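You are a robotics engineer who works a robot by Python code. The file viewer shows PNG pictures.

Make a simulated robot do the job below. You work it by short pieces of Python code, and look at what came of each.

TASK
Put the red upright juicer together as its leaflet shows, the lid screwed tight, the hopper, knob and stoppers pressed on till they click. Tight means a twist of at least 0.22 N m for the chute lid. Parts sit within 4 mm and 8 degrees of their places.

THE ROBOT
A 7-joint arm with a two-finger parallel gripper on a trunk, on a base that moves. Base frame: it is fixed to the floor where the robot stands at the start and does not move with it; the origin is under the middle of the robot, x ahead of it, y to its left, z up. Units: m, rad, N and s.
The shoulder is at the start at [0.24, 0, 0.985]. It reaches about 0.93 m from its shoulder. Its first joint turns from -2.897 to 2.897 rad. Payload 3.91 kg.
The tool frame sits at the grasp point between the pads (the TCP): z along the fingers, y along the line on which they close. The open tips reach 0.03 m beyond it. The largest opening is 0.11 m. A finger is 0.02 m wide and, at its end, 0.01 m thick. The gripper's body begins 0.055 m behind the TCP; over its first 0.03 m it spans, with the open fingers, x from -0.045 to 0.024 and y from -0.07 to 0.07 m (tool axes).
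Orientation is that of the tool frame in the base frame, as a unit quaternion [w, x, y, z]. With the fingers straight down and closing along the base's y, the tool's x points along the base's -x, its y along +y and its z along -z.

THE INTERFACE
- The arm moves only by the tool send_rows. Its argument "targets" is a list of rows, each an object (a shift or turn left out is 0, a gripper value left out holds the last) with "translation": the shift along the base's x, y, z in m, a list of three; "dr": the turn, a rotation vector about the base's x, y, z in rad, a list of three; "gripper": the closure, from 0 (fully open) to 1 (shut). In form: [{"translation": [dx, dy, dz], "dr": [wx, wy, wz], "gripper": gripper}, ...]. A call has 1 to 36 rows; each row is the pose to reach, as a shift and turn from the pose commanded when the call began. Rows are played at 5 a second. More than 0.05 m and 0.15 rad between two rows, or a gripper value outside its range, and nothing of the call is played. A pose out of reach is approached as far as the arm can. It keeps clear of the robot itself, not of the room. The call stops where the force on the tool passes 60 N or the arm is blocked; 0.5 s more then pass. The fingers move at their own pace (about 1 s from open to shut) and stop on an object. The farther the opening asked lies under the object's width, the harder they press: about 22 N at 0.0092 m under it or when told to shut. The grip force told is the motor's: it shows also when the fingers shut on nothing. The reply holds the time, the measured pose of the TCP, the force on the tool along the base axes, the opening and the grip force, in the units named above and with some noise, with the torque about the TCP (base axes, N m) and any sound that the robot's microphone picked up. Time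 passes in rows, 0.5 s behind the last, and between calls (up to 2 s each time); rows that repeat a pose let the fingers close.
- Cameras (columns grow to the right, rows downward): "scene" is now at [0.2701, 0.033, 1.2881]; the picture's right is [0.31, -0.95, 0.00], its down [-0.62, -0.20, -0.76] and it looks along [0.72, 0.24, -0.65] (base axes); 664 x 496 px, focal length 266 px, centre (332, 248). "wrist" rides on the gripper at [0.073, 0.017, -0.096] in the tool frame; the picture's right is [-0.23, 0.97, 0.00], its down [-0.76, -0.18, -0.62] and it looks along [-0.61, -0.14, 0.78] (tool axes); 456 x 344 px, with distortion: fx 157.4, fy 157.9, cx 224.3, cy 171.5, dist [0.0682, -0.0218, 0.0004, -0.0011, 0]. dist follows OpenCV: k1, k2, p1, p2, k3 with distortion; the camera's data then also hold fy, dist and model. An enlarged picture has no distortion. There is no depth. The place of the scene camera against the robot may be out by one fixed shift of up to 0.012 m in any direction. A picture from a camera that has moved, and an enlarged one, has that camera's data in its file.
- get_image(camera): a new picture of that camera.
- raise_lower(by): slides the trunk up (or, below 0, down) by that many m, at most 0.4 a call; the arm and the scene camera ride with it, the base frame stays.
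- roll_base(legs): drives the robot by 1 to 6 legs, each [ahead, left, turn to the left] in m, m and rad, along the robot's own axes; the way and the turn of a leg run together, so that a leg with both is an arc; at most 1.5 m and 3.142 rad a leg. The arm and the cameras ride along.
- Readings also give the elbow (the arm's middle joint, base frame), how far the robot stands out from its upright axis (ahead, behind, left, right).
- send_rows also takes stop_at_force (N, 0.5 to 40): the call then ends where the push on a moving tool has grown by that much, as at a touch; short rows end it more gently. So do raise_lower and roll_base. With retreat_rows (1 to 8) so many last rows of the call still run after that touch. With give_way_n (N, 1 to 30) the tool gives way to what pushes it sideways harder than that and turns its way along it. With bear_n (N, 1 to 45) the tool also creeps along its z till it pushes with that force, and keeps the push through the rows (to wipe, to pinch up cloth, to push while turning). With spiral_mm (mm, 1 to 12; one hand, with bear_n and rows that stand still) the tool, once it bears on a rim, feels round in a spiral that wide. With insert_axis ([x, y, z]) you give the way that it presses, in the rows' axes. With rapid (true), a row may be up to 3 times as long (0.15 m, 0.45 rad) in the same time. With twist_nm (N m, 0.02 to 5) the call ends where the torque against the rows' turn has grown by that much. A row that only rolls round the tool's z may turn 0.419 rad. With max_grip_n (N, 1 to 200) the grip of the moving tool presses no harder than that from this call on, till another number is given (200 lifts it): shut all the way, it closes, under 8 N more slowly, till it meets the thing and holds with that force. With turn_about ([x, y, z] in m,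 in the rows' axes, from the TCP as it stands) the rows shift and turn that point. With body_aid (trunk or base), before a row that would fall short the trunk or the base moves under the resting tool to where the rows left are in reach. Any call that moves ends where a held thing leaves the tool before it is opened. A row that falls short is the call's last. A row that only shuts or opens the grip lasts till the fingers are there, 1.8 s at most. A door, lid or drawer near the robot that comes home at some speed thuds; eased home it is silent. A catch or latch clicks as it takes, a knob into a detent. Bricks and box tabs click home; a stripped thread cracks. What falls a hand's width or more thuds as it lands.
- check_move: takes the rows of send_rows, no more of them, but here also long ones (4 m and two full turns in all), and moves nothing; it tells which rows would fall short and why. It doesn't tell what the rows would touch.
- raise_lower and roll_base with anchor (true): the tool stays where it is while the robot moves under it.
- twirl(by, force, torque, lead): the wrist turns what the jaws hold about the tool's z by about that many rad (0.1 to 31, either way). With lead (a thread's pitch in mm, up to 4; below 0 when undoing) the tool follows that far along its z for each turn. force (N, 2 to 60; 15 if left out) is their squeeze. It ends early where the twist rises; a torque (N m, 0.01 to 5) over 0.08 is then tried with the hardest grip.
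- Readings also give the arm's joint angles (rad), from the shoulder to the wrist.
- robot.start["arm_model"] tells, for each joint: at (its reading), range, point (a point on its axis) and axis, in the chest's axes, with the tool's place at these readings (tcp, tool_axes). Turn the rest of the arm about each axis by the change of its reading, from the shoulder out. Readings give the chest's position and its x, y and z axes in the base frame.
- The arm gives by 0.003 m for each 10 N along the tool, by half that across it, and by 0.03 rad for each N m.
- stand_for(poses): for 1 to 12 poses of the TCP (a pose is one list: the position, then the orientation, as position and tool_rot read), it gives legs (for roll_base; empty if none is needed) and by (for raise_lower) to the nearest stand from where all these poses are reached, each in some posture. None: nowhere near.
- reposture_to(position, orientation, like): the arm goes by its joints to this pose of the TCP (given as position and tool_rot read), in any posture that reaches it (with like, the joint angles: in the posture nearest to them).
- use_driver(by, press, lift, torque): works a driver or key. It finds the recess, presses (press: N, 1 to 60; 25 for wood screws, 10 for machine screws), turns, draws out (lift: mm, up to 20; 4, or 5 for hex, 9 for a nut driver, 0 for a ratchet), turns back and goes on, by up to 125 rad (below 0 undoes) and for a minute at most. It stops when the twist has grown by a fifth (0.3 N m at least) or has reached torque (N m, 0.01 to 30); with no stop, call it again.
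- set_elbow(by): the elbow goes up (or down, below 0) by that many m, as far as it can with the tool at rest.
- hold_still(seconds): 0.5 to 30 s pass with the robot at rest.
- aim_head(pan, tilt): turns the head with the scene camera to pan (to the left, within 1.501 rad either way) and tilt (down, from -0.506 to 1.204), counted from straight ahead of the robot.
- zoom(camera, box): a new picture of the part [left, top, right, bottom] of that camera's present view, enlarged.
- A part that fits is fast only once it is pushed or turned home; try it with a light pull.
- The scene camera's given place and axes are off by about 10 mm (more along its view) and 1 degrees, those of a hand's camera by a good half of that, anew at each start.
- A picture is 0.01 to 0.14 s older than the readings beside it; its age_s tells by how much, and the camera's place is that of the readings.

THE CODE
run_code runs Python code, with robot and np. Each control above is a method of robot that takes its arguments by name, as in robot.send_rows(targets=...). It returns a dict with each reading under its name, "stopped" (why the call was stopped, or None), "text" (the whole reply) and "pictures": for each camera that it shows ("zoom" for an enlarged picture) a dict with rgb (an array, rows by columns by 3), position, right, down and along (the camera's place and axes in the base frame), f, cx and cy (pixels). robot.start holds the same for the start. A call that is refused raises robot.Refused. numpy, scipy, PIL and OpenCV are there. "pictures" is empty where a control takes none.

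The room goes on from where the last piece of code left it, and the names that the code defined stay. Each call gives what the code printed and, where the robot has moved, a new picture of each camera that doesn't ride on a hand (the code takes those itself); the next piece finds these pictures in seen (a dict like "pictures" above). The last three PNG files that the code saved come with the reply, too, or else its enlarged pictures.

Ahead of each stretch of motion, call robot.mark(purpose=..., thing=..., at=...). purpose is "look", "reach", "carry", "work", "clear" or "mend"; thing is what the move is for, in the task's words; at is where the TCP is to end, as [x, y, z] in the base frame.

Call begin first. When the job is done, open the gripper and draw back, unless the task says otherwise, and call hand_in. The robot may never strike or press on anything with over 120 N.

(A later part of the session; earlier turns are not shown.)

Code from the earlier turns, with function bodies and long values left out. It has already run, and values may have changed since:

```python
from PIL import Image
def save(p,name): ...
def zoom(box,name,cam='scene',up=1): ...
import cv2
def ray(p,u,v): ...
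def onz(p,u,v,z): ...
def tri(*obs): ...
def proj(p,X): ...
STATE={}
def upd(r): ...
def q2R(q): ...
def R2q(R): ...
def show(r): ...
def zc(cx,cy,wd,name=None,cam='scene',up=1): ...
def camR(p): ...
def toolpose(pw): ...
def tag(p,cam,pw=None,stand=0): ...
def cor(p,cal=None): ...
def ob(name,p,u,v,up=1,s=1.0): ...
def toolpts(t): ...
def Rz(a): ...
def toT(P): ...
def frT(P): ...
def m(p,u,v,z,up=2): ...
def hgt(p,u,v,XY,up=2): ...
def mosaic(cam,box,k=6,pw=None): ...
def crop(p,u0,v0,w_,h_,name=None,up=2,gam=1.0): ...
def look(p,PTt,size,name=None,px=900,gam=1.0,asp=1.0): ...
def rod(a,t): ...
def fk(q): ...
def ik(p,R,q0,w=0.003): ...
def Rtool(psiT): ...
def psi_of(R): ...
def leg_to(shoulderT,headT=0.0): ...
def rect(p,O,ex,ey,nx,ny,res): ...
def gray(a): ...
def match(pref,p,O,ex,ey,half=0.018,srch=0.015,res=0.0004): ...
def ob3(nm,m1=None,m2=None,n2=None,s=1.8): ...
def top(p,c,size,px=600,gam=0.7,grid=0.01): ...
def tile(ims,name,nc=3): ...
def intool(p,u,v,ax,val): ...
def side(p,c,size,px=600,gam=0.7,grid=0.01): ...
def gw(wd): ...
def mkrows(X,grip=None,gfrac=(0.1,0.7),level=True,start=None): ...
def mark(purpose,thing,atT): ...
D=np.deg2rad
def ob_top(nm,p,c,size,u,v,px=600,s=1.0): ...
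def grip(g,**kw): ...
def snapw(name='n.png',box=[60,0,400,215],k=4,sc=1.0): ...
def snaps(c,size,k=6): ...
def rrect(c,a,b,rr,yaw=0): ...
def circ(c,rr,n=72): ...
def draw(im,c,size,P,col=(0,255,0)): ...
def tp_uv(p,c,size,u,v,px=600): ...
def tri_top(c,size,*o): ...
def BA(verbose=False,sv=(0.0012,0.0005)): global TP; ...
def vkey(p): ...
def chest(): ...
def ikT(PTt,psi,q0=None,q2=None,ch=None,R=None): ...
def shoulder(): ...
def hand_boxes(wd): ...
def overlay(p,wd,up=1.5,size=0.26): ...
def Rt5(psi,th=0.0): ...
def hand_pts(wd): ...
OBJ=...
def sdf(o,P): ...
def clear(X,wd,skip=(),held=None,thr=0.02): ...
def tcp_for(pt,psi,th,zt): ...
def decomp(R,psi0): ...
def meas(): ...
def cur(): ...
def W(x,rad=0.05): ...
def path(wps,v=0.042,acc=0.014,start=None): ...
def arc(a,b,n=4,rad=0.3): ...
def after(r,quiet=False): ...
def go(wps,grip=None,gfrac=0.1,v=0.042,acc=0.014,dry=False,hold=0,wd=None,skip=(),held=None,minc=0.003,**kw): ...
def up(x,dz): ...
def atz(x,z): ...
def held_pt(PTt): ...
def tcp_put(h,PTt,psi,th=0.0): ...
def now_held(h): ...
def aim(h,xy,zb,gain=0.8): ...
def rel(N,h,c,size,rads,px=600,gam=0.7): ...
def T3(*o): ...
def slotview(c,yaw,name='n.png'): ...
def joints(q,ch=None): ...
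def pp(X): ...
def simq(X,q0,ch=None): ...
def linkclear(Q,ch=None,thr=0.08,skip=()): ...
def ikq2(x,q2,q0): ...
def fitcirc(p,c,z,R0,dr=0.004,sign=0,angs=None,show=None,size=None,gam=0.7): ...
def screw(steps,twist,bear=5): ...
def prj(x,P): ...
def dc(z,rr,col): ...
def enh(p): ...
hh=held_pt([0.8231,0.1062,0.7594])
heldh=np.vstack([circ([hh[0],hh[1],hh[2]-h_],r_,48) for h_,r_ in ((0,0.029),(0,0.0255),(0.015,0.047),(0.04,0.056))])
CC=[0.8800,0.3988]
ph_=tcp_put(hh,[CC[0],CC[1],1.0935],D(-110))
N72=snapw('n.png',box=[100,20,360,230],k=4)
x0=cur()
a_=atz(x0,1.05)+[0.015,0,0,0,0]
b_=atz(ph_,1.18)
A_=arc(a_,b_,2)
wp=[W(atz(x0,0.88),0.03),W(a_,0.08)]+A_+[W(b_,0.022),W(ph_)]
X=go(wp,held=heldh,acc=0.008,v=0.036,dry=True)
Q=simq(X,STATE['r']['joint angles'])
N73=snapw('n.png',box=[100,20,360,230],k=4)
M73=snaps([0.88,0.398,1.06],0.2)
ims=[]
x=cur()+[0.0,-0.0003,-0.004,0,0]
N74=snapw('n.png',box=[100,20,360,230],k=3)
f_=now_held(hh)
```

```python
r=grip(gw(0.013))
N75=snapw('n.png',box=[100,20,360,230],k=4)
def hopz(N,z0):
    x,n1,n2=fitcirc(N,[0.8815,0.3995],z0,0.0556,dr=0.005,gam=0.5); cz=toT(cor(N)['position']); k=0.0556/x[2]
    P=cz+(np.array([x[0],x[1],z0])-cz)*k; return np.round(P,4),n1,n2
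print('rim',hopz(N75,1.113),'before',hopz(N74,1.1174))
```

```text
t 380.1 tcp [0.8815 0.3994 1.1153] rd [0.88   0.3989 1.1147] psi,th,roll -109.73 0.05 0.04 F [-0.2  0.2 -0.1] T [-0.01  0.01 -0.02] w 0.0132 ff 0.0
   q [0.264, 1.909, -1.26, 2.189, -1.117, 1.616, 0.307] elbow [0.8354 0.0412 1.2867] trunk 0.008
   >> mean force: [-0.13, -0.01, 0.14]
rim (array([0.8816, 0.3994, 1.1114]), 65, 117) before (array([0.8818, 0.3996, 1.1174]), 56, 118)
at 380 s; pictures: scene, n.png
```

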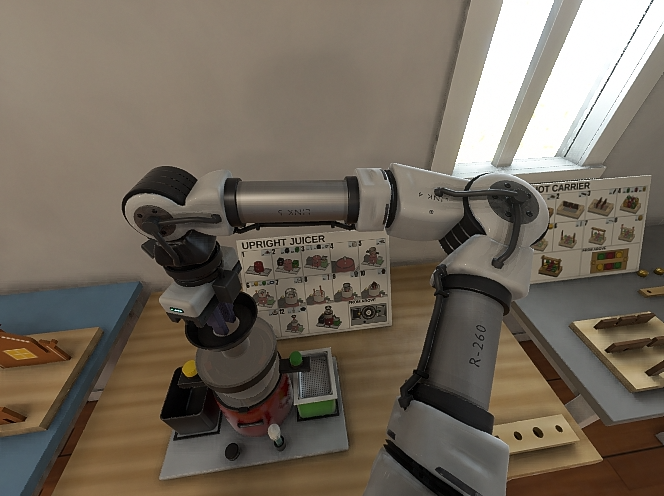

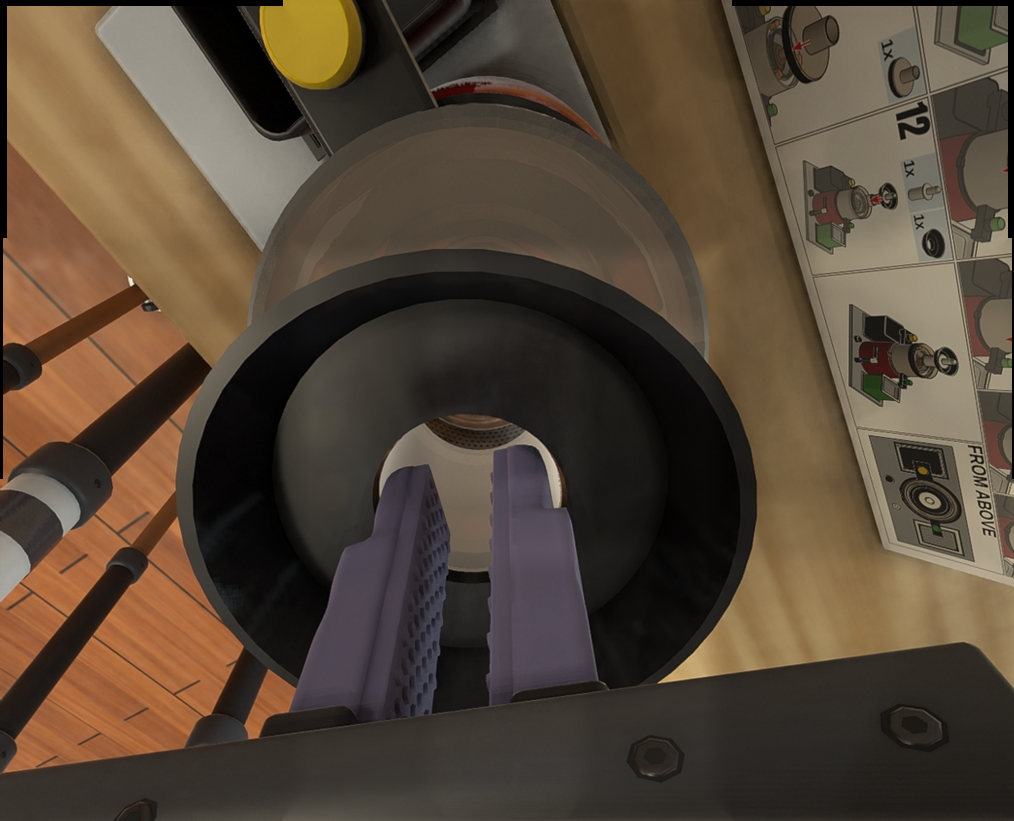

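```python
mark('work','hopper',atz(cur(),1.118))
x=atz(cur(),1.1265)
r=go([W(x)],v=0.008,acc=0.005,skip=('chute',))
r=grip(gw(0.048))
r=go([W(atz(x,1.112))],v=0.002,acc=0.002,skip=('chute',),stop_at_force=14)
N76=snapw('n.png',box=[100,20,360,230],k=4)
print('rim',hopz(N76,1.110))
```

```text
4 rows; clear {} 
t 381.1 tcp [0.8798 0.3983 1.1264] rd [0.8801 0.3985 1.1255] psi,th,roll -109.69 0.13 -0.03 F [-0.7 -0.7 -0.6] T [ 0.02 -0.    0.02] w 0.0132 ff 0.2
   q [0.267, 1.92, -1.236, 2.176, -1.094, 1.632, 0.302] elbow [0.8331 0.0423 1.2952] trunk 0.008
   cmd [ 0.8799  0.3983  1.1265 -1.9199  0.    ]
t 382.1 tcp [0.8796 0.3984 1.1264] rd [0.8799 0.3985 1.1255] psi,th,roll -109.69 0.14 -0.02 F [0.1 0.1 0. ] T [ 0.01  0.04 -0.04] w 0.0481 ff 0.0
   q [0.267, 1.92, -1.236, 2.176, -1.094, 1.632, 0.302] elbow [0.8331 0.0423 1.2952] trunk 0.008
   >> mean force: [0.11, -0.19, 0.06]
9 rows; clear {} 
t 384.4 tcp [0.8803 0.3979 1.1198] rd [0.8799 0.3971 1.1195] psi,th,roll -109.75 0.16 -0.08 F [0.  0.2 0.7] T [ 0.02  0.01 -0.02] w 0.0481 ff 0.1
   q [0.269, 1.913, -1.251, 2.185, -1.108, 1.621, 0.302] elbow [0.833  0.0417 1.2915] trunk 0.007
   >> heard: snap
   >> stopped in row 9: the force on the tool changed by as much as was asked; the commanded pose now lies on the row's line, as far along as the tool got
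   cmd [ 0.8799  0.3983  1.1198 -1.9199  0.    ]
rim (array([0.8805, 0.3973, 1.1074]), 42, 115)
at 384 s; pictures: scene, n.png
```

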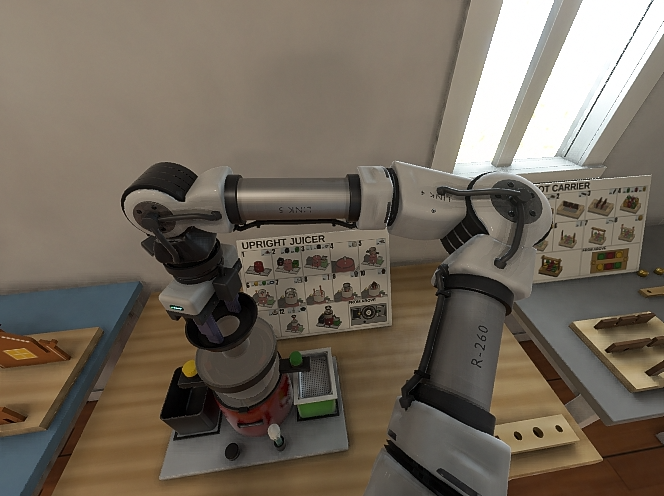

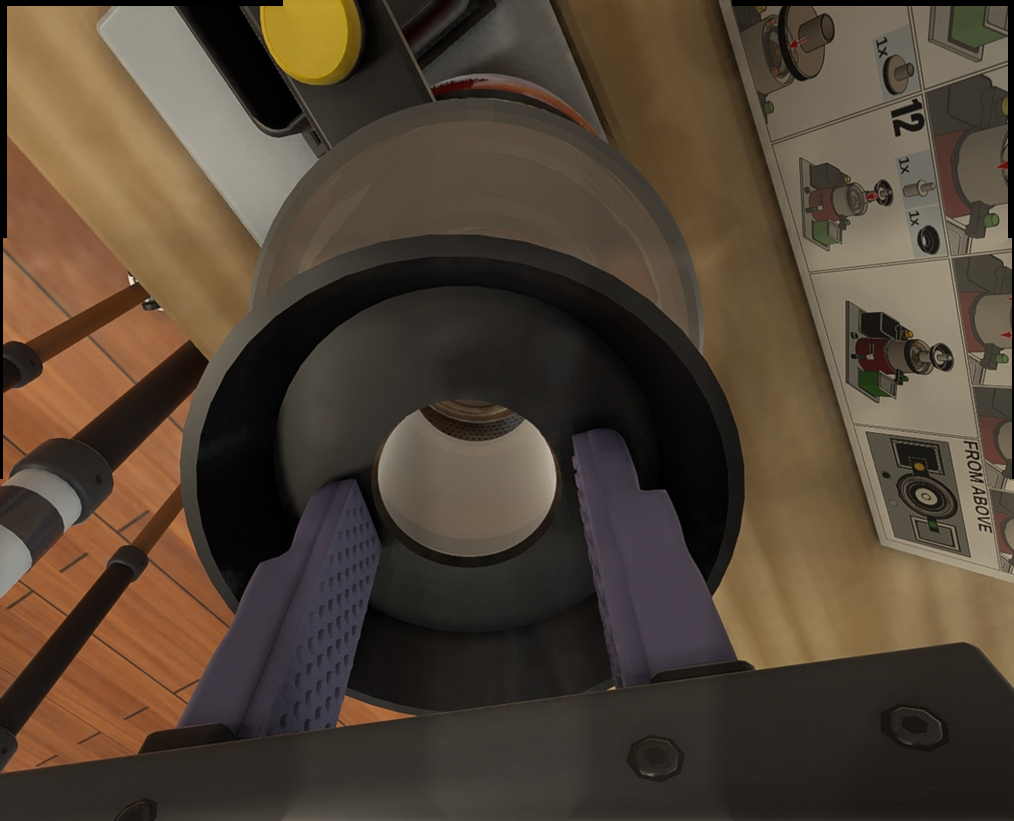

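```python
OBJ['hopper']=('cyl',0.8803,0.3985,0.056,1.085,1.109)
c=[1.0186,0.5033,0.82]
ims=[]
for nm in ['M2','M10','M11','N61']:
    p_=globals()[nm]
    im=side(p_,c,0.17,px=680); cv2.putText(im,nm,(600,670),0,0.6,(255,255,255),1); ims.append(im)
tile(ims,'t.png',2)
```

```text
at 384 s; pictures: t.png
```

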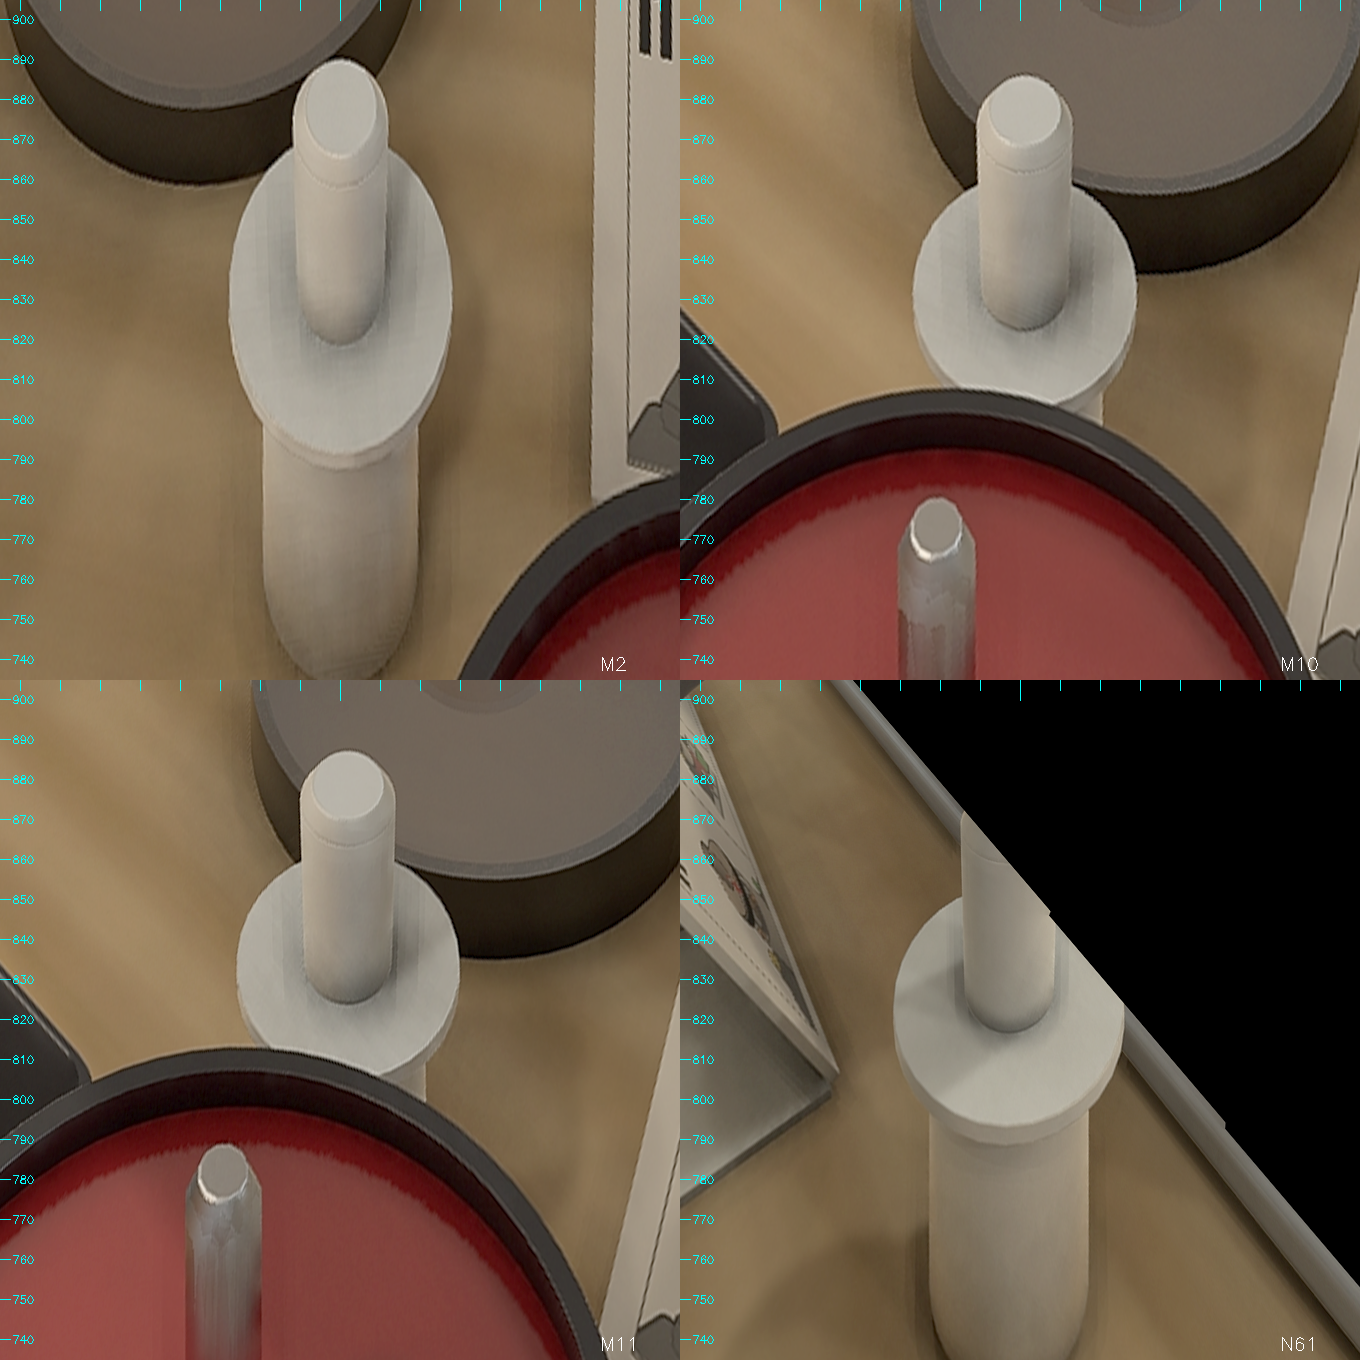

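```python
rows_=[]
for nm in ['M2','M10','M11','N61']:
    p_=globals()[nm]; x,n1,n2=fitcirc(p_,[1.022,0.5035],0.829,0.028,dr=0.004)
    d=np.array([x[0],x[1],0.829])-toT(cor(p_)['position']); print(nm,np.round(x,4),n1,n2,np.round(d[:2]/-d[2],3)); rows_.append((x,d[:2]/-d[2]))
A=np.vstack([np.c_[np.eye(2),s_] for x,s_ in rows_]); b=np.concatenate([x[:2] for x,s_ in rows_]); print(np.linalg.lstsq(A,b,rcond=None)[0])
for ps,th in ((-110,0),(-110,20),(-110,-20),(-140,20),(-140,-20),(-160,15),(-160,-15),(-160,25),(-160,-25)):
    g=tcp_for([1.022,0.5035,0.861],D(ps),D(th),0.015)
    Xd=path([W(atz(cur(),1.19),0.03),W(atz(g,1.17),0.05),W(g)])
    Q=simq(Xd,STATE['r']['joint angles']); J=joints(Q[-1])[0]
    print(ps,th,np.round(g[:3],3),np.round(Q[-1],2),'wrist',J[5].round(3),dict(list(linkclear(Q,skip=('pusher',)).items())[:3]),clear(Xd[6:],0.045,skip=('pusher',),thr=0.05))
```

```text
M2 [1.0224 0.5039 0.0281] 80 119 [0.687 0.128]
M10 [1.0228 0.5053 0.0281] 85 110 [0.722 0.633]
M11 [1.0243 0.5059 0.0281] 80 114 [0.712 0.673]
N61 [1.0207 0.5019 0.0285] 63 88 [-0.563 -0.794]
[1.0217 0.5039 0.0023]
-110 0 [1.022 0.503 0.876] [-0.16  1.6  -1.79  1.66 -1.56  1.35  0.14] wrist [1.022 0.503 1.081] {'hopper': (19, 'fore', 15), 'lid': (53, 'wrist', 15), 'chute': (53, 'fore', 15)} {'motor2': (37.6, 'body', 9), 'lid': (38.8, 'body', 5), 'bowl': (44.3, 'body', 5), 'leaflet': (47.1, 'finger', 9), 'bin': (49.3, 'finger', 9)}
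-110 20 [1.024 0.508 0.875] [-0.39  1.61 -1.86  1.38 -1.45  1.64  0.08] wrist [1.048 0.574 1.068] {'hopper': (16, 'l4', 15), 'chute': (54, 'l4', 15), 'lid': (68, 'fore', 15)} {'leaflet': (45.9, 'finger', 9)}
-110 -20 [1.02  0.499 0.875] [ 0.06  1.49 -1.75  1.86 -1.75  1.08  0.16] wrist [0.996 0.433 1.068] {'lid': (8, 'wrist', 15), 'hopper': (8, 'fore', 13), 'bowl': (17, 'wrist', 15)} {'lid': (6.2, 'body', 6), 'bowl': (11.8, 'body', 6), 'motor2': (13.3, 'body', 9), 'hopper': (21.4, 'body', 3), 'spL': (45.7, 'body', 9), 'bin': (47.3, 'finger', 9), 'leaflet': (49.0, 'finger', 9)}
-140 20 [1.026 0.507 0.875] [-0.37  1.61 -1.87  1.31 -1.28  1.6   0.48] wrist [1.08  0.552 1.068] {'hopper': (30, 'l4', 15), 'chute': (69, 'l4', 15), 'lid': (77, 'fore', 15)} {'leaflet': (46.5, 'finger', 9)}
-140 -20 [1.018 0.5   0.875] [-0.02  1.64 -1.86  1.93 -1.89  1.04  0.9 ] wrist [0.964 0.455 1.068] {'hopper': (-19, 'fore', 13), 'lid': (-7, 'wrist', 15), 'bowl': (3, 'wrist', 15)} {'lid': (10.7, 'body', 8), 'bowl': (16.4, 'body', 9), 'spL': (26.8, 'body', 9), 'hopper': (27.2, 'body', 5), 'sockL': (30.0, 'body', 8), 'motor2': (30.9, 'body', 9), 'bin': (38.4, 'body', 9), 'leaflet': (46.1, 'finger', 9)}
-160 15 [1.026 0.505 0.875] [-0.29  1.65 -1.9   1.4  -1.23  1.44  0.81] wrist [1.075 0.523 1.074] {'hopper': (43, 'fore', 17), 'leaflet': (72, 'wrist', 17), 'chute': (80, 'fore', 17)} {'leaflet': (44.6, 'body', 11)}
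-160 -15 [1.018 0.502 0.875] [-0.13  1.75 -1.93  1.87 -1.77  1.08  1.26] wrist [0.968 0.484 1.074] {'hopper': (-17, 'fore', 17), 'lid': (11, 'wrist', 17), 'chute': (20, 'fore', 17)} {'lid': (21.5, 'body', 10), 'bowl': (27.8, 'body', 11), 'motor2': (32.0, 'body', 11), 'hopper': (36.8, 'body', 7), 'spL': (39.0, 'body', 11), 'bin': (45.3, 'body', 11), 'leaflet': (45.6, 'finger', 11), 'sockL': (47.0, 'body', 10)}
-160 25 [1.028 0.506 0.875] [-0.37  1.61 -1.9   1.21 -1.12  1.6   0.71] wrist [1.109 0.535 1.06 ] {'hopper': (37, 'l4', 18), 'leaflet': (60, 'wrist', 18), 'chute': (76, 'l4', 18)} {'leaflet': (36.5, 'body', 12)}
-160 -25 [1.016 0.501 0.875] [-0.09  1.74 -1.95  1.99 -2.04  1.06  1.45] wrist [0.935 0.472 1.06 ] {'hopper': (-43, 'fore', 16), 'lid': (-18, 'wrist', 18), 'chute': (-11, 'fore', 18)} {'lid': (-1.4, 'body', 10), 'bowl': (4.2, 'body', 11), 'hopper': (13.9, 'body', 7), 'motor2': (17.1, 'body', 12), 'spL': (20.3, 'body', 12), 'sockL': (30.9, 'body', 10), 'bin': (32.5, 'body', 12), 'chute': (44.6, 'body', 8), 'leaflet': (46.0, 'finger', 12)}
at 384 s; pictures: none, as the robot has not moved
```

```python
cP=[1.0217,0.5039]
OBJ['pusher']=('cyl',cP[0],cP[1],0.028,0.7594,0.8313); OBJ['handle']=('cyl',cP[0],cP[1],0.0113,0.83,0.876)
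for ps,th in ((-160,15),(-170,15),(-180,15),(-165,18)):
    g=tcp_for([cP[0],cP[1],0.858],D(ps),D(th),0.012)
    x0=cur(); wp=[W(atz(x0,1.175),0.03),W([g[0]-0.01,g[1],1.16,D(ps+10),D(th)],0.07),W(atz(g,0.93))]
    Xd=np.vstack([path(wp),g]); Q=simq(Xd,STATE['r']['joint angles'])
    print(ps,th,np.round(Q[-1],2),dict(list(linkclear(Q,skip=('pusher','handle')).items())[:3]),clear(Xd[2:],0.045,skip=('handle',),thr=0.04))
    p_=g+[0.8803-cP[0],0.3985-cP[1],1.087-0.8273,0,0]
    Xe=path([W(atz(g,1.25),0.08),W(atz(p_,1.26),0.025),W(p_)],start=g); Q2=simq(Xe,Q[-1])
    print('    place',np.round(Q2[-1],2),Q2[:,1].max().round(2),Q2[:,5].max().round(2),dict(list(linkclear(Q2,skip=('pusher','handle')).items())[:2]))
```

```text
-160 15 [-0.29  1.64 -1.89  1.4  -1.25  1.44  0.82] {'hopper': (41, 'fore', 15), 'leaflet': (71, 'wrist', 15), 'lid': (77, 'fore', 15)} {'pusher': (6.7, 'finger', 13), 'hopper': (30.6, 'finger', 1)}
    place [ 0.2   2.02 -1.38  2.   -0.86  1.67  1.04] 2.16 1.96 {'hopper': (44, 'fore', 0), 'leaflet': (76, 'wrist', 0)}
-170 15 [-0.28  1.65 -1.91  1.42 -1.2   1.39  0.97] {'hopper': (45, 'fore', 16), 'leaflet': (66, 'wrist', 16), 'lid': (80, 'fore', 16)} {'pusher': (6.7, 'finger', 14), 'hopper': (31.0, 'finger', 1), 'leaflet': (38.7, 'cam', 14)}
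    place [ 0.23  2.02 -1.38  2.01 -0.84  1.64  1.19] 2.16 1.91 {'hopper': (47, 'fore', 0), 'leaflet': (72, 'wrist', 0)}
-180 15 [-0.26  1.67 -1.93  1.43 -1.17  1.34  1.12] {'hopper': (48, 'fore', 17), 'leaflet': (62, 'wrist', 17)} {'pusher': (6.7, 'finger', 15), 'leaflet': (16.7, 'cam', 15), 'hopper': (31.0, 'finger', 2)}
    place [ 0.26  2.02 -1.38  2.02 -0.83  1.6   1.34] 2.16 1.87 {'hopper': (50, 'fore', 0), 'leaflet': (68, 'wrist', 0)}
-165 18 [-0.3   1.63 -1.9   1.35 -1.19  1.46  0.86] {'hopper': (46, 'fore', 16), 'leaflet': (64, 'wrist', 16)} {'pusher': (6.5, 'finger', 14), 'hopper': (30.8, 'finger', 1)}
    place [ 0.2   2.02 -1.4   1.98 -0.82  1.68  1.1 ] 2.16 1.98 {'hopper': (48, 'fore', 0), 'leaflet': (69, 'wrist', 0)}
at 384 s; pictures: none, as the robot has not moved
```

```python
PS,TH=D(-167),D(15)
gP=tcp_for([cP[0],cP[1],0.858],PS,TH,0.012); print(gP)
x0=cur(); wp=[W(atz(x0,1.175),0.03),W([gP[0]-0.005,gP[1],1.16,PS+D(10),TH],0.07),W(atz(gP,0.925))]
mark('reach','pusher',gP)
r=go(wp,grip=gw(0.045),skip=('hopper','chute'),acc=0.011)
print(linkclear(np.array(STATE['r']['joint angles']),skip=('pusher','handle')))
N77=snapw('n.png',box=[100,20,360,230],k=4)
ims=[]
print(fitcirc(N77,cP,0.8313,0.028,dr=0.004,show=ims))
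ims+=rel(N77,None,cP+[0],0.06,[(0.876,cP,[0.009,0.0113])],px=700)
tile(ims,'t.png',2)
Q=simq(np.linspace(cur(),gP,4),STATE['r']['joint angles']); print(linkclear(Q,skip=('pusher','handle')))
```

```text
[ 1.0247  0.5046  0.8696 -2.9147  0.2618]
17 rows; clear {} 
t 388.1 tcp [1.0239 0.504  0.922 ] rd [1.0237 0.5038 0.9221] psi,th,roll -166.50 15.16 0.05 F [-0.5 -0.2 -0.7] T [-0.01 -0.02  0.  ] w 0.0451 ff 0.1
   q [-0.255, 1.703, -1.826, 1.442, -1.185, 1.494, 0.937] elbow [0.9159 0.2002 1.1981] trunk 0.007
   cmd [ 1.0247  0.5046  0.925  -2.9147  0.2618]
{'hopper': (57, 'fore', 0)}
(array([1.0217, 0.5037, 0.0278]), 89, 113)
{'hopper': (44, 'fore', 3), 'leaflet': (67, 'wrist', 3), 'lid': (77, 'fore', 3), 'chute': (80, 'fore', 3)}
at 388 s; pictures: scene, n.png, t.png
```

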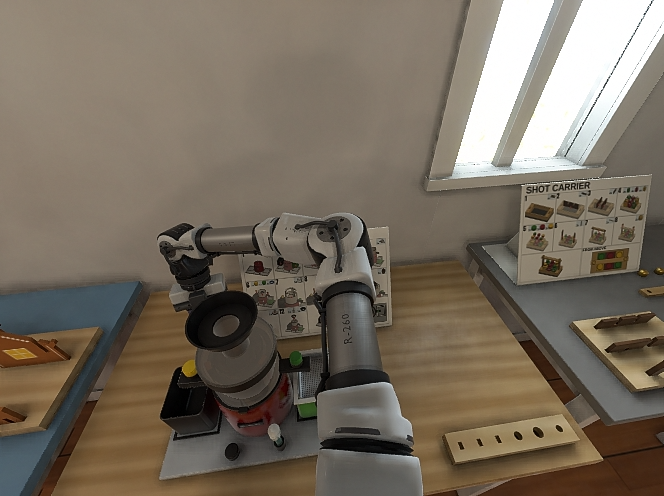

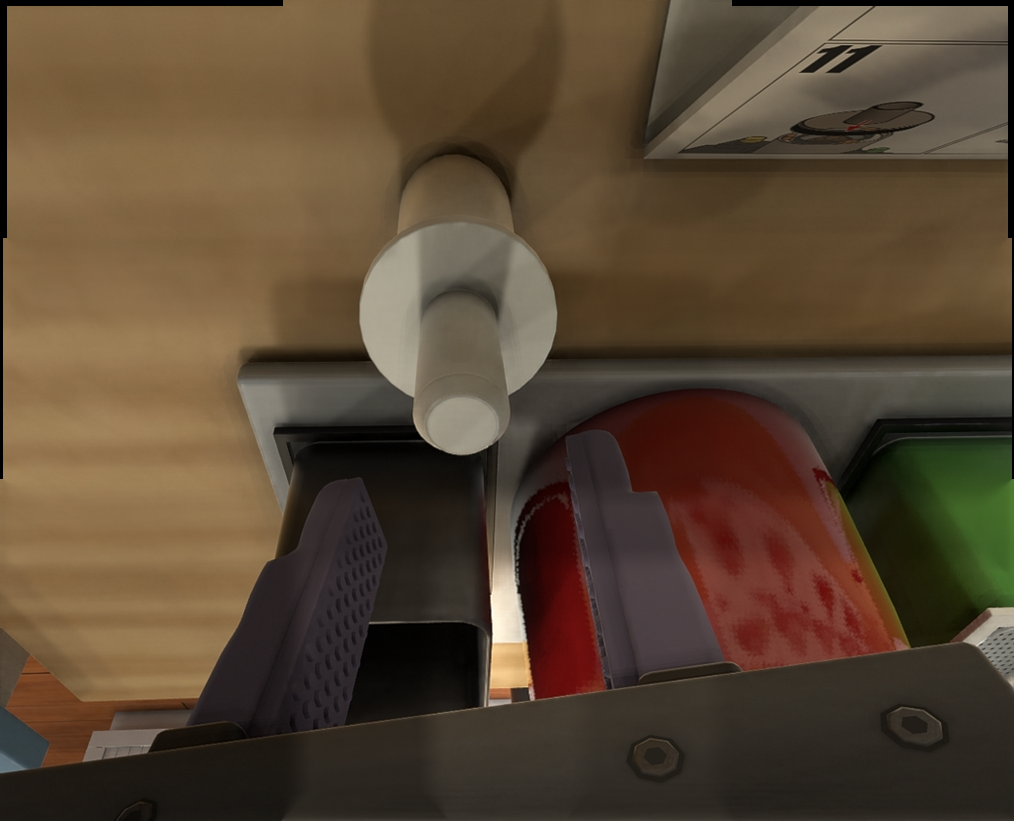

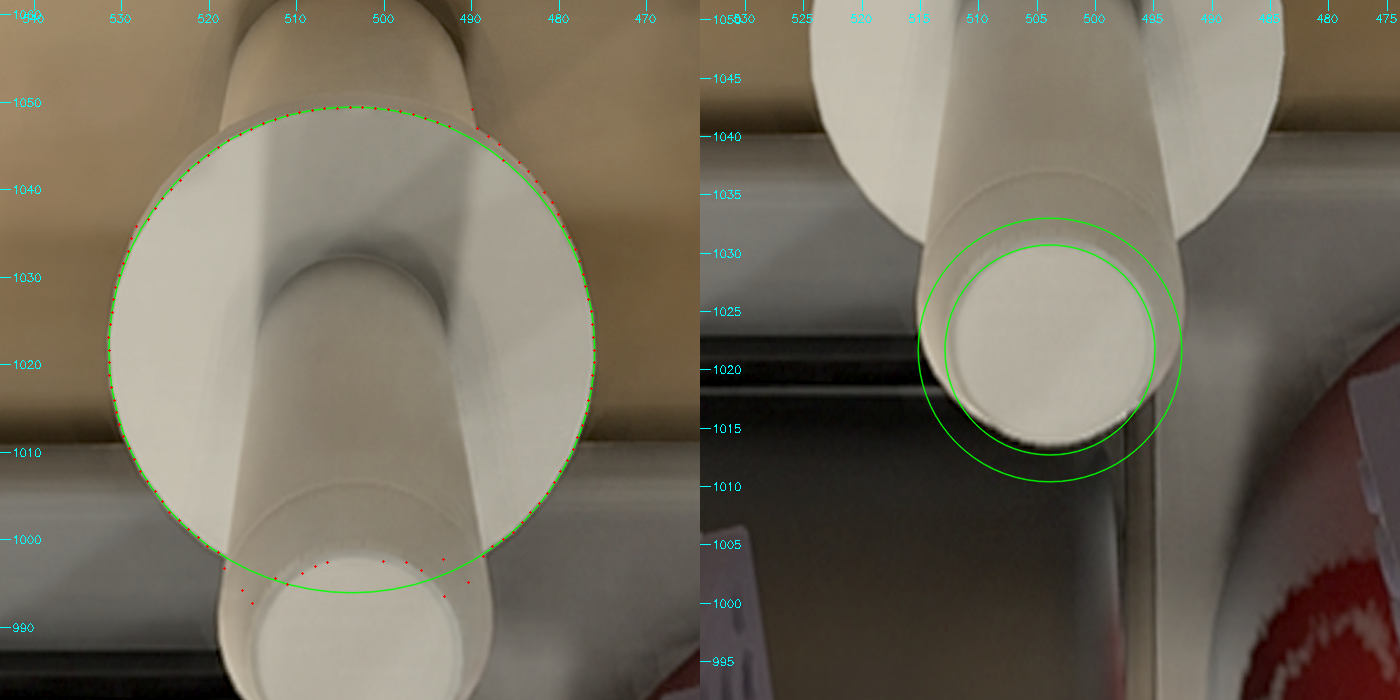

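```python
r=go([W(up(gP,0.03),0.01),W(up(gP,0.0012))],v=0.016,acc=0.006,skip=('handle',))
r=grip(gw(0.008))
N78=snapw('n.png',box=[140,20,320,200],k=5)
ims=[]
fp,n1,n2=fitcirc(N78,cP,0.8313,0.028,dr=0.004,show=ims); print(fp,n1,n2)
ims+=rel(N78,None,cP+[0],0.06,[(0.7594,fp,[0.0195])],px=700)
tile(ims,'t.png',2)
```

```text
7 rows; clear {'pusher': (7.9, 'finger', 6)} 
t 389.8 tcp [1.0251 0.5027 0.8687] rd [1.025  0.5043 0.8695] psi,th,roll -166.63 15.21 0.12 F [-0.  -0.1  1.6] T [ 0.01  0.02 -0.01] w 0.0451 ff 0.2
   q [-0.278, 1.628, -1.883, 1.408, -1.241, 1.429, 0.922] elbow [0.9218 0.2077 1.1676] trunk 0.007
   cmd [ 1.0247  0.5046  0.8708 -2.9147  0.2618]
t 390.8 tcp [1.0252 0.5027 0.8687] rd [1.0251 0.5043 0.8695] psi,th,roll -166.63 15.20 0.11 F [-0.9  0.2 -1. ] T [-0.02 -0.01  0.01] w 0.0228 ff 21.8
   q [-0.278, 1.628, -1.883, 1.408, -1.241, 1.429, 0.922] elbow [0.9218 0.2077 1.1676] trunk 0.007
   >> mean force: [0.11, 0.05, -0.26]
[1.0233 0.5016 0.0281] 48 111
at 391 s; pictures: scene, n.png, t.png
```

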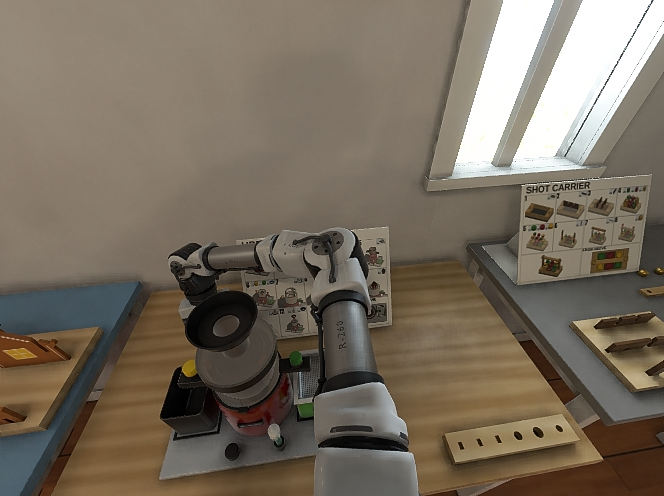

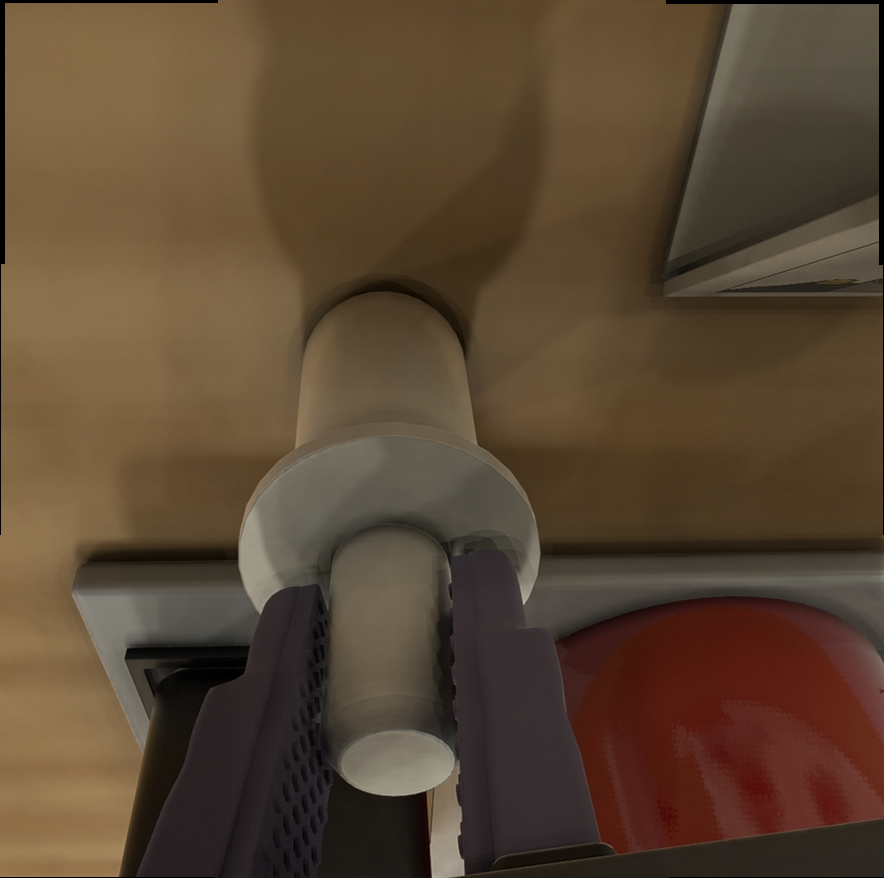

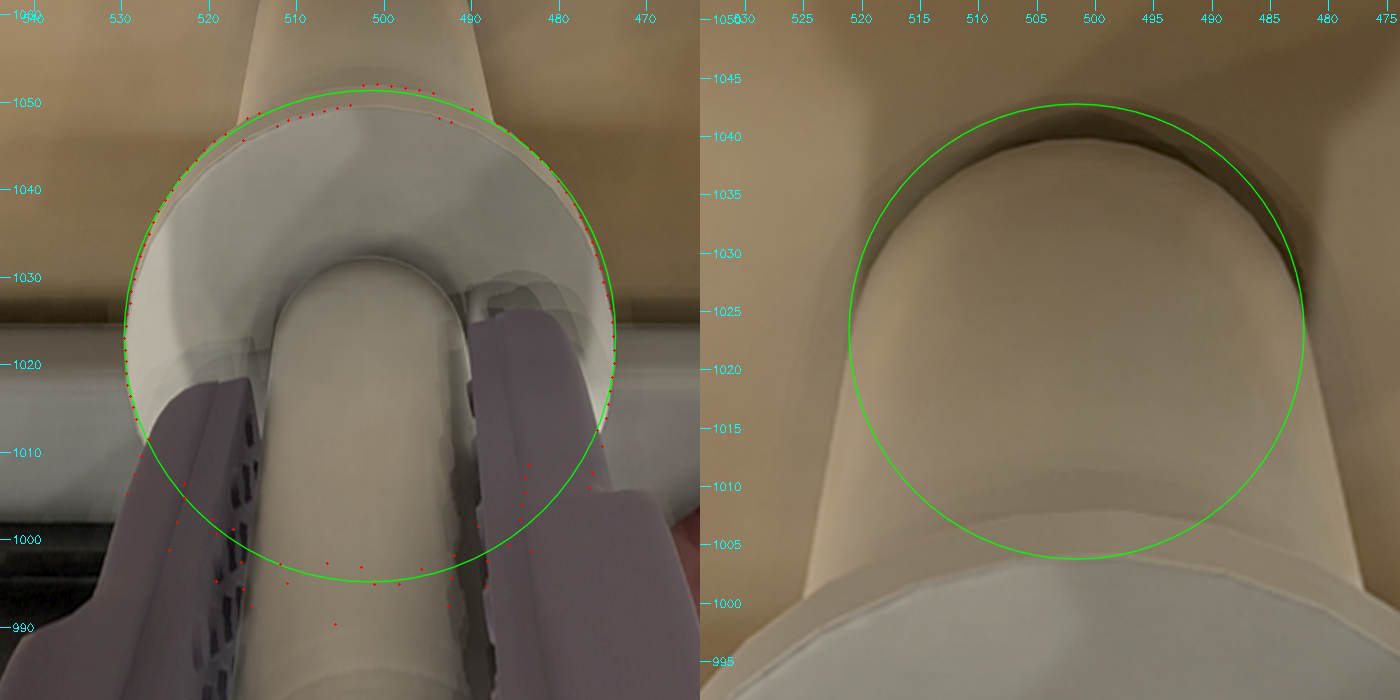

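```python
hp=held_pt([1.0215,0.5015,0.7594]); hf=held_pt([1.0219,0.5016,0.8313]); print(hp,hf)
heldp=np.array([held_pt(a) for z_,r_ in ((0.7594,0.0195),(0.79,0.0195),(0.8273,0.028)) for a in circ([1.0217,0.5015,z_],r_,36)])
OBJ.pop('pusher',None); OBJ.pop('handle',None)
OBJ['hopper']=('tube',0.8803,0.3985,0.044,0.056,1.085,1.109); OBJ['hfloor']=('cyl',0.8803,0.3985,0.047,1.083,1.0875)
pp_=tcp_put(hp,[0.8802,0.3985,1.096],PS,TH); print(pp_)
x0=cur(); wp=[W(atz(x0,1.245),0.09),W(atz(pp_,1.256),0.022),W(pp_)]
X=go(wp,held=heldp,acc=0.009,v=0.038,dry=True); Q=simq(X,STATE['r']['joint angles']); print(linkclear(Q),np.round(Q[-1],2),Q[:,1].max(),Q[:,5].max()); print(np.round(X[::2,:3],3))
```

```text
[0.0249 0.0001 0.1064] [0.0065 0.0002 0.0369]
[ 0.8835  0.3994  1.2053 -2.9147  0.2618]
20 rows; clear {'hfloor': (8.4, 'held', 19), 'chute': (10.4, 'held', 19), 'table': (10.7, 'held', 0)} 
{'hopper': (46, 'fore', 0), 'hfloor': (60, 'fore', 0), 'leaflet': (71, 'wrist', 0)} [ 0.23  2.11 -1.26  1.89 -0.73  1.78  1.13] 2.1612705773988483 1.928796256552789
[[1.025 0.505 0.879]
 [1.025 0.505 0.923]
 [1.025 0.505 0.994]
 [1.025 0.505 1.067]
 [1.025 0.505 1.14 ]
 [1.014 0.497 1.211]
 [0.967 0.461 1.249]
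 [0.91  0.419 1.254]
 [0.884 0.399 1.231]
 [0.884 0.399 1.207]]
at 391 s; pictures: scene
```

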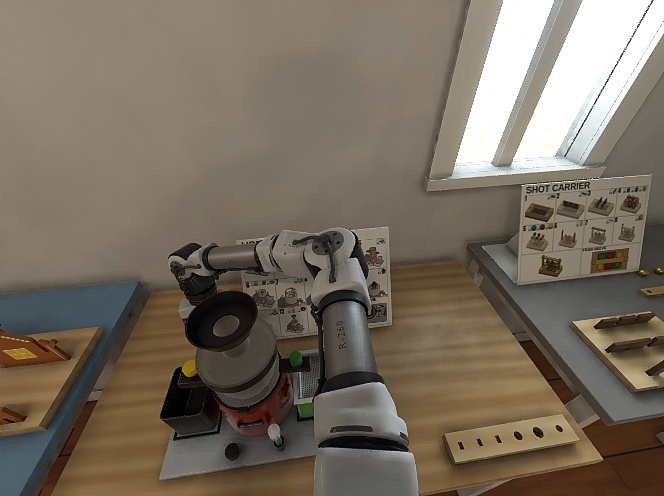

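```python
mark('carry','pusher into the chute',atz(pp_,1.129))
r=go(wp,held=heldp,acc=0.009,v=0.038)
N79=snapw('n.png',box=[140,20,320,200],k=5)
M79=snaps([0.88,0.398,1.12],0.16); Image.fromarray(M79['rgb']).save('s.png')
f_=now_held(hp); g_=now_held(hf); print(f_,g_)
ims=[]
print('hopper rim wrist',fitcirc(N79,[0.8803,0.3985],1.1085,0.0556,dr=0.003,show=ims,gam=0.5))
print('hopper rim scene',fitcirc(M79,[0.8803,0.3985],1.1085,0.0556,dr=0.003,show=ims,gam=0.5))
for p_ in (N79,M79):
    ims+=rel(p_,None,[0.8803,0.3985,0],0.07,[(1.0873,[0.8803,0.3985],[0.0218]),(f_[2],f_,[0.0187])],px=700,gam=0.5)
    d=np.array([0.8803,0.3985,1.0873])-toT(cor(p_)['position']); print(np.round(d[:2]/-d[2],3))
tile([cv2.resize(i,(520,520),interpolation=cv2.INTER_AREA) for i in (ims[0],ims[2],ims[3],ims[1],ims[4],ims[5])],'t.png',3)
```

```text
20 rows; clear {'hfloor': (8.4, 'held', 19), 'chute': (10.4, 'held', 19), 'table': (10.7, 'held', 0)} 
t 395.1 tcp [0.8851 0.3991 1.2033] rd [0.8843 0.4007 1.2042] psi,th,roll -166.66 15.20 0.11 F [-0.1  0.4 -0.3] T [ 0.02 -0.01  0.  ] w 0.0228 ff 21.9
   q [0.175, 1.993, -1.206, 1.883, -0.798, 1.861, 1.206] elbow [0.8421 0.0742 1.3179] trunk 0.007
   cmd [ 0.8835  0.3994  1.2053 -2.9147  0.2618]
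[0.8815 0.3979 1.094 ] [0.8819 0.398  1.1659]
hopper rim wrist (array([0.8803, 0.3978, 0.0559]), 77, 100)
hopper rim scene (array([0.8812, 0.4   , 0.0561]), 95, 113)
[-0.526 -0.009]
[0.72  0.384]
at 395 s; pictures: scene, n.png, s.png, t.png
```

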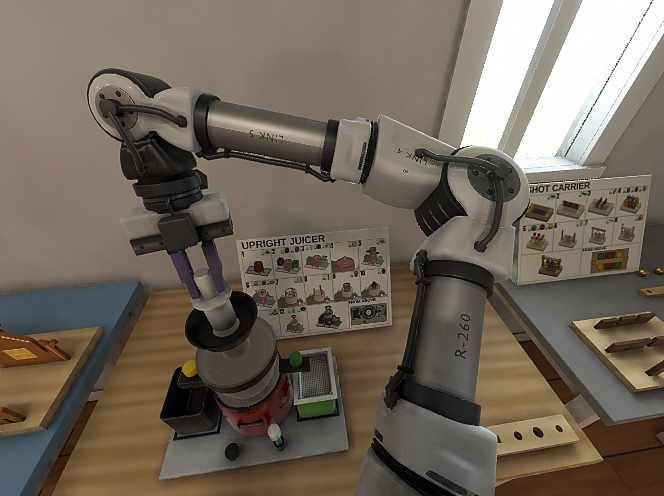

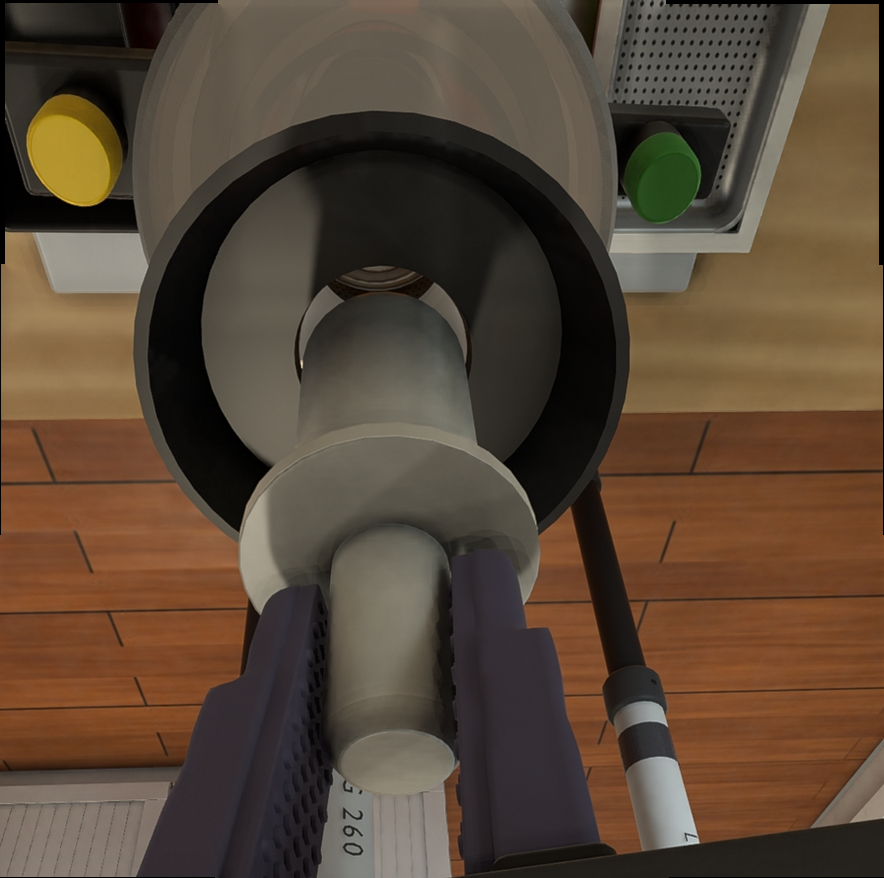

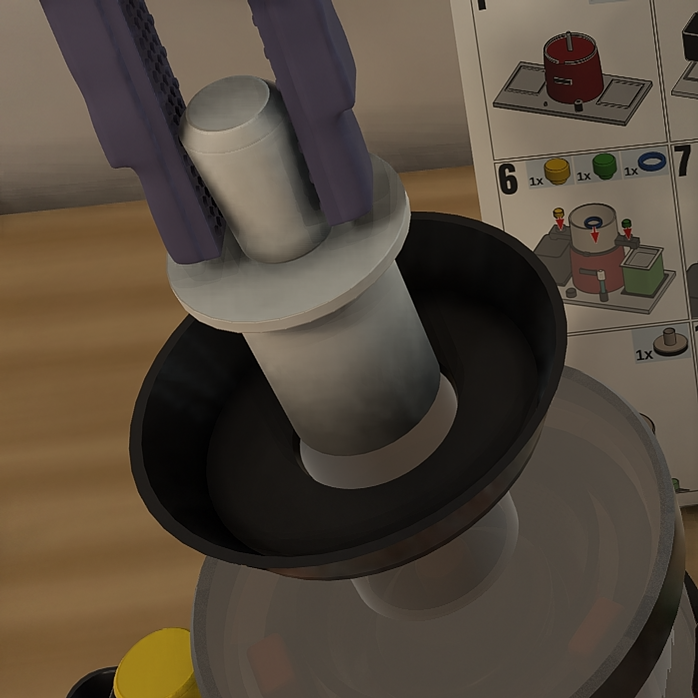

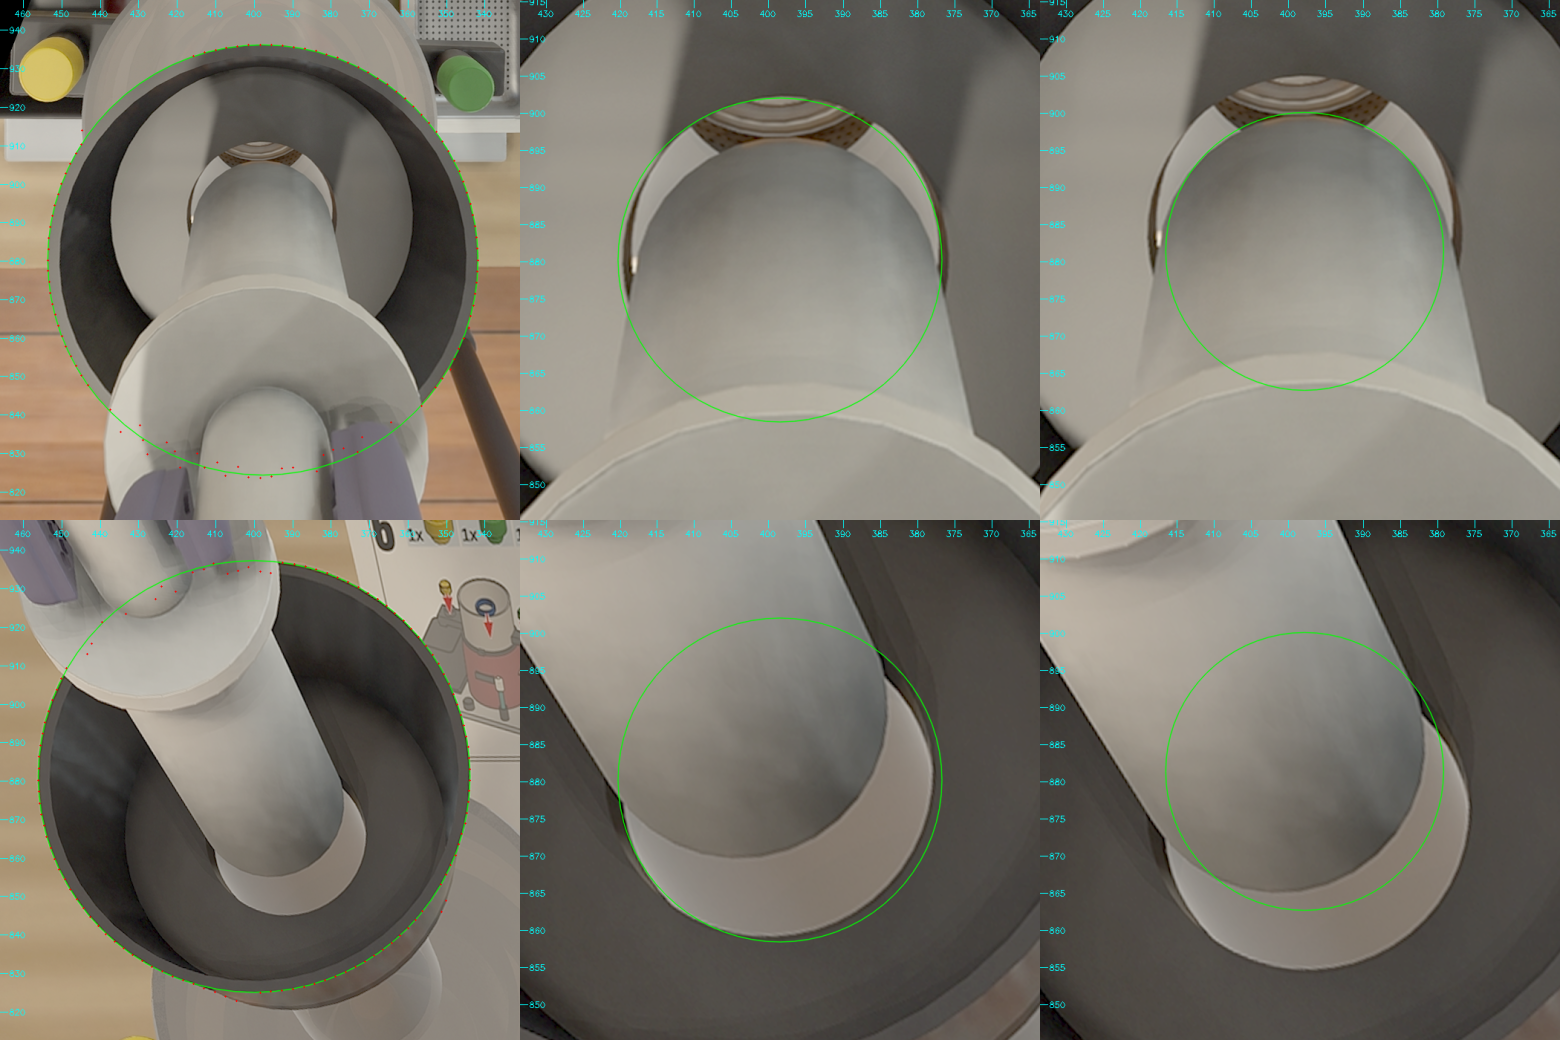

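```python
x=cur()+[-0.0012,0.0,-0.003,0,0]
r=go([W(x,0.001),W(atz(x,1.1245))],v=0.005,acc=0.0015,skip=('hfloor','chute'),stop_at_force=3.5)
N80=snapw('n.png',box=[120,20,340,220],k=4)
M80=snaps([0.88,0.398,1.09],0.18); Image.fromarray(M80['rgb']).save('s.png')
print(now_held(hp),now_held(hf))
```

```text
20 rows; clear {'hopper': (17.4, 'finger', 15)} 
t 399.2 tcp [0.8807 0.3985 1.1289] rd [0.883  0.4008 1.1291] psi,th,roll -166.73 15.09 0.09 F [ 1.2 -0.1  1.1] T [0.05 0.01 0.  ] w 0.0228 ff 21.8
   q [0.187, 1.895, -1.314, 2.011, -0.916, 1.747, 1.227] elbow [0.8499 0.0608 1.2847] trunk 0.007
   >> stopped in row 18: the force on the tool changed by as much as was asked; the commanded pose now lies on the row's line, as far along as the tool got
   cmd [ 0.8823  0.3994  1.1289 -2.9147  0.2618]
[0.8772 0.3974 1.0196] [0.8775 0.3974 1.0915]
at 399 s; pictures: scene, n.png, s.png
```

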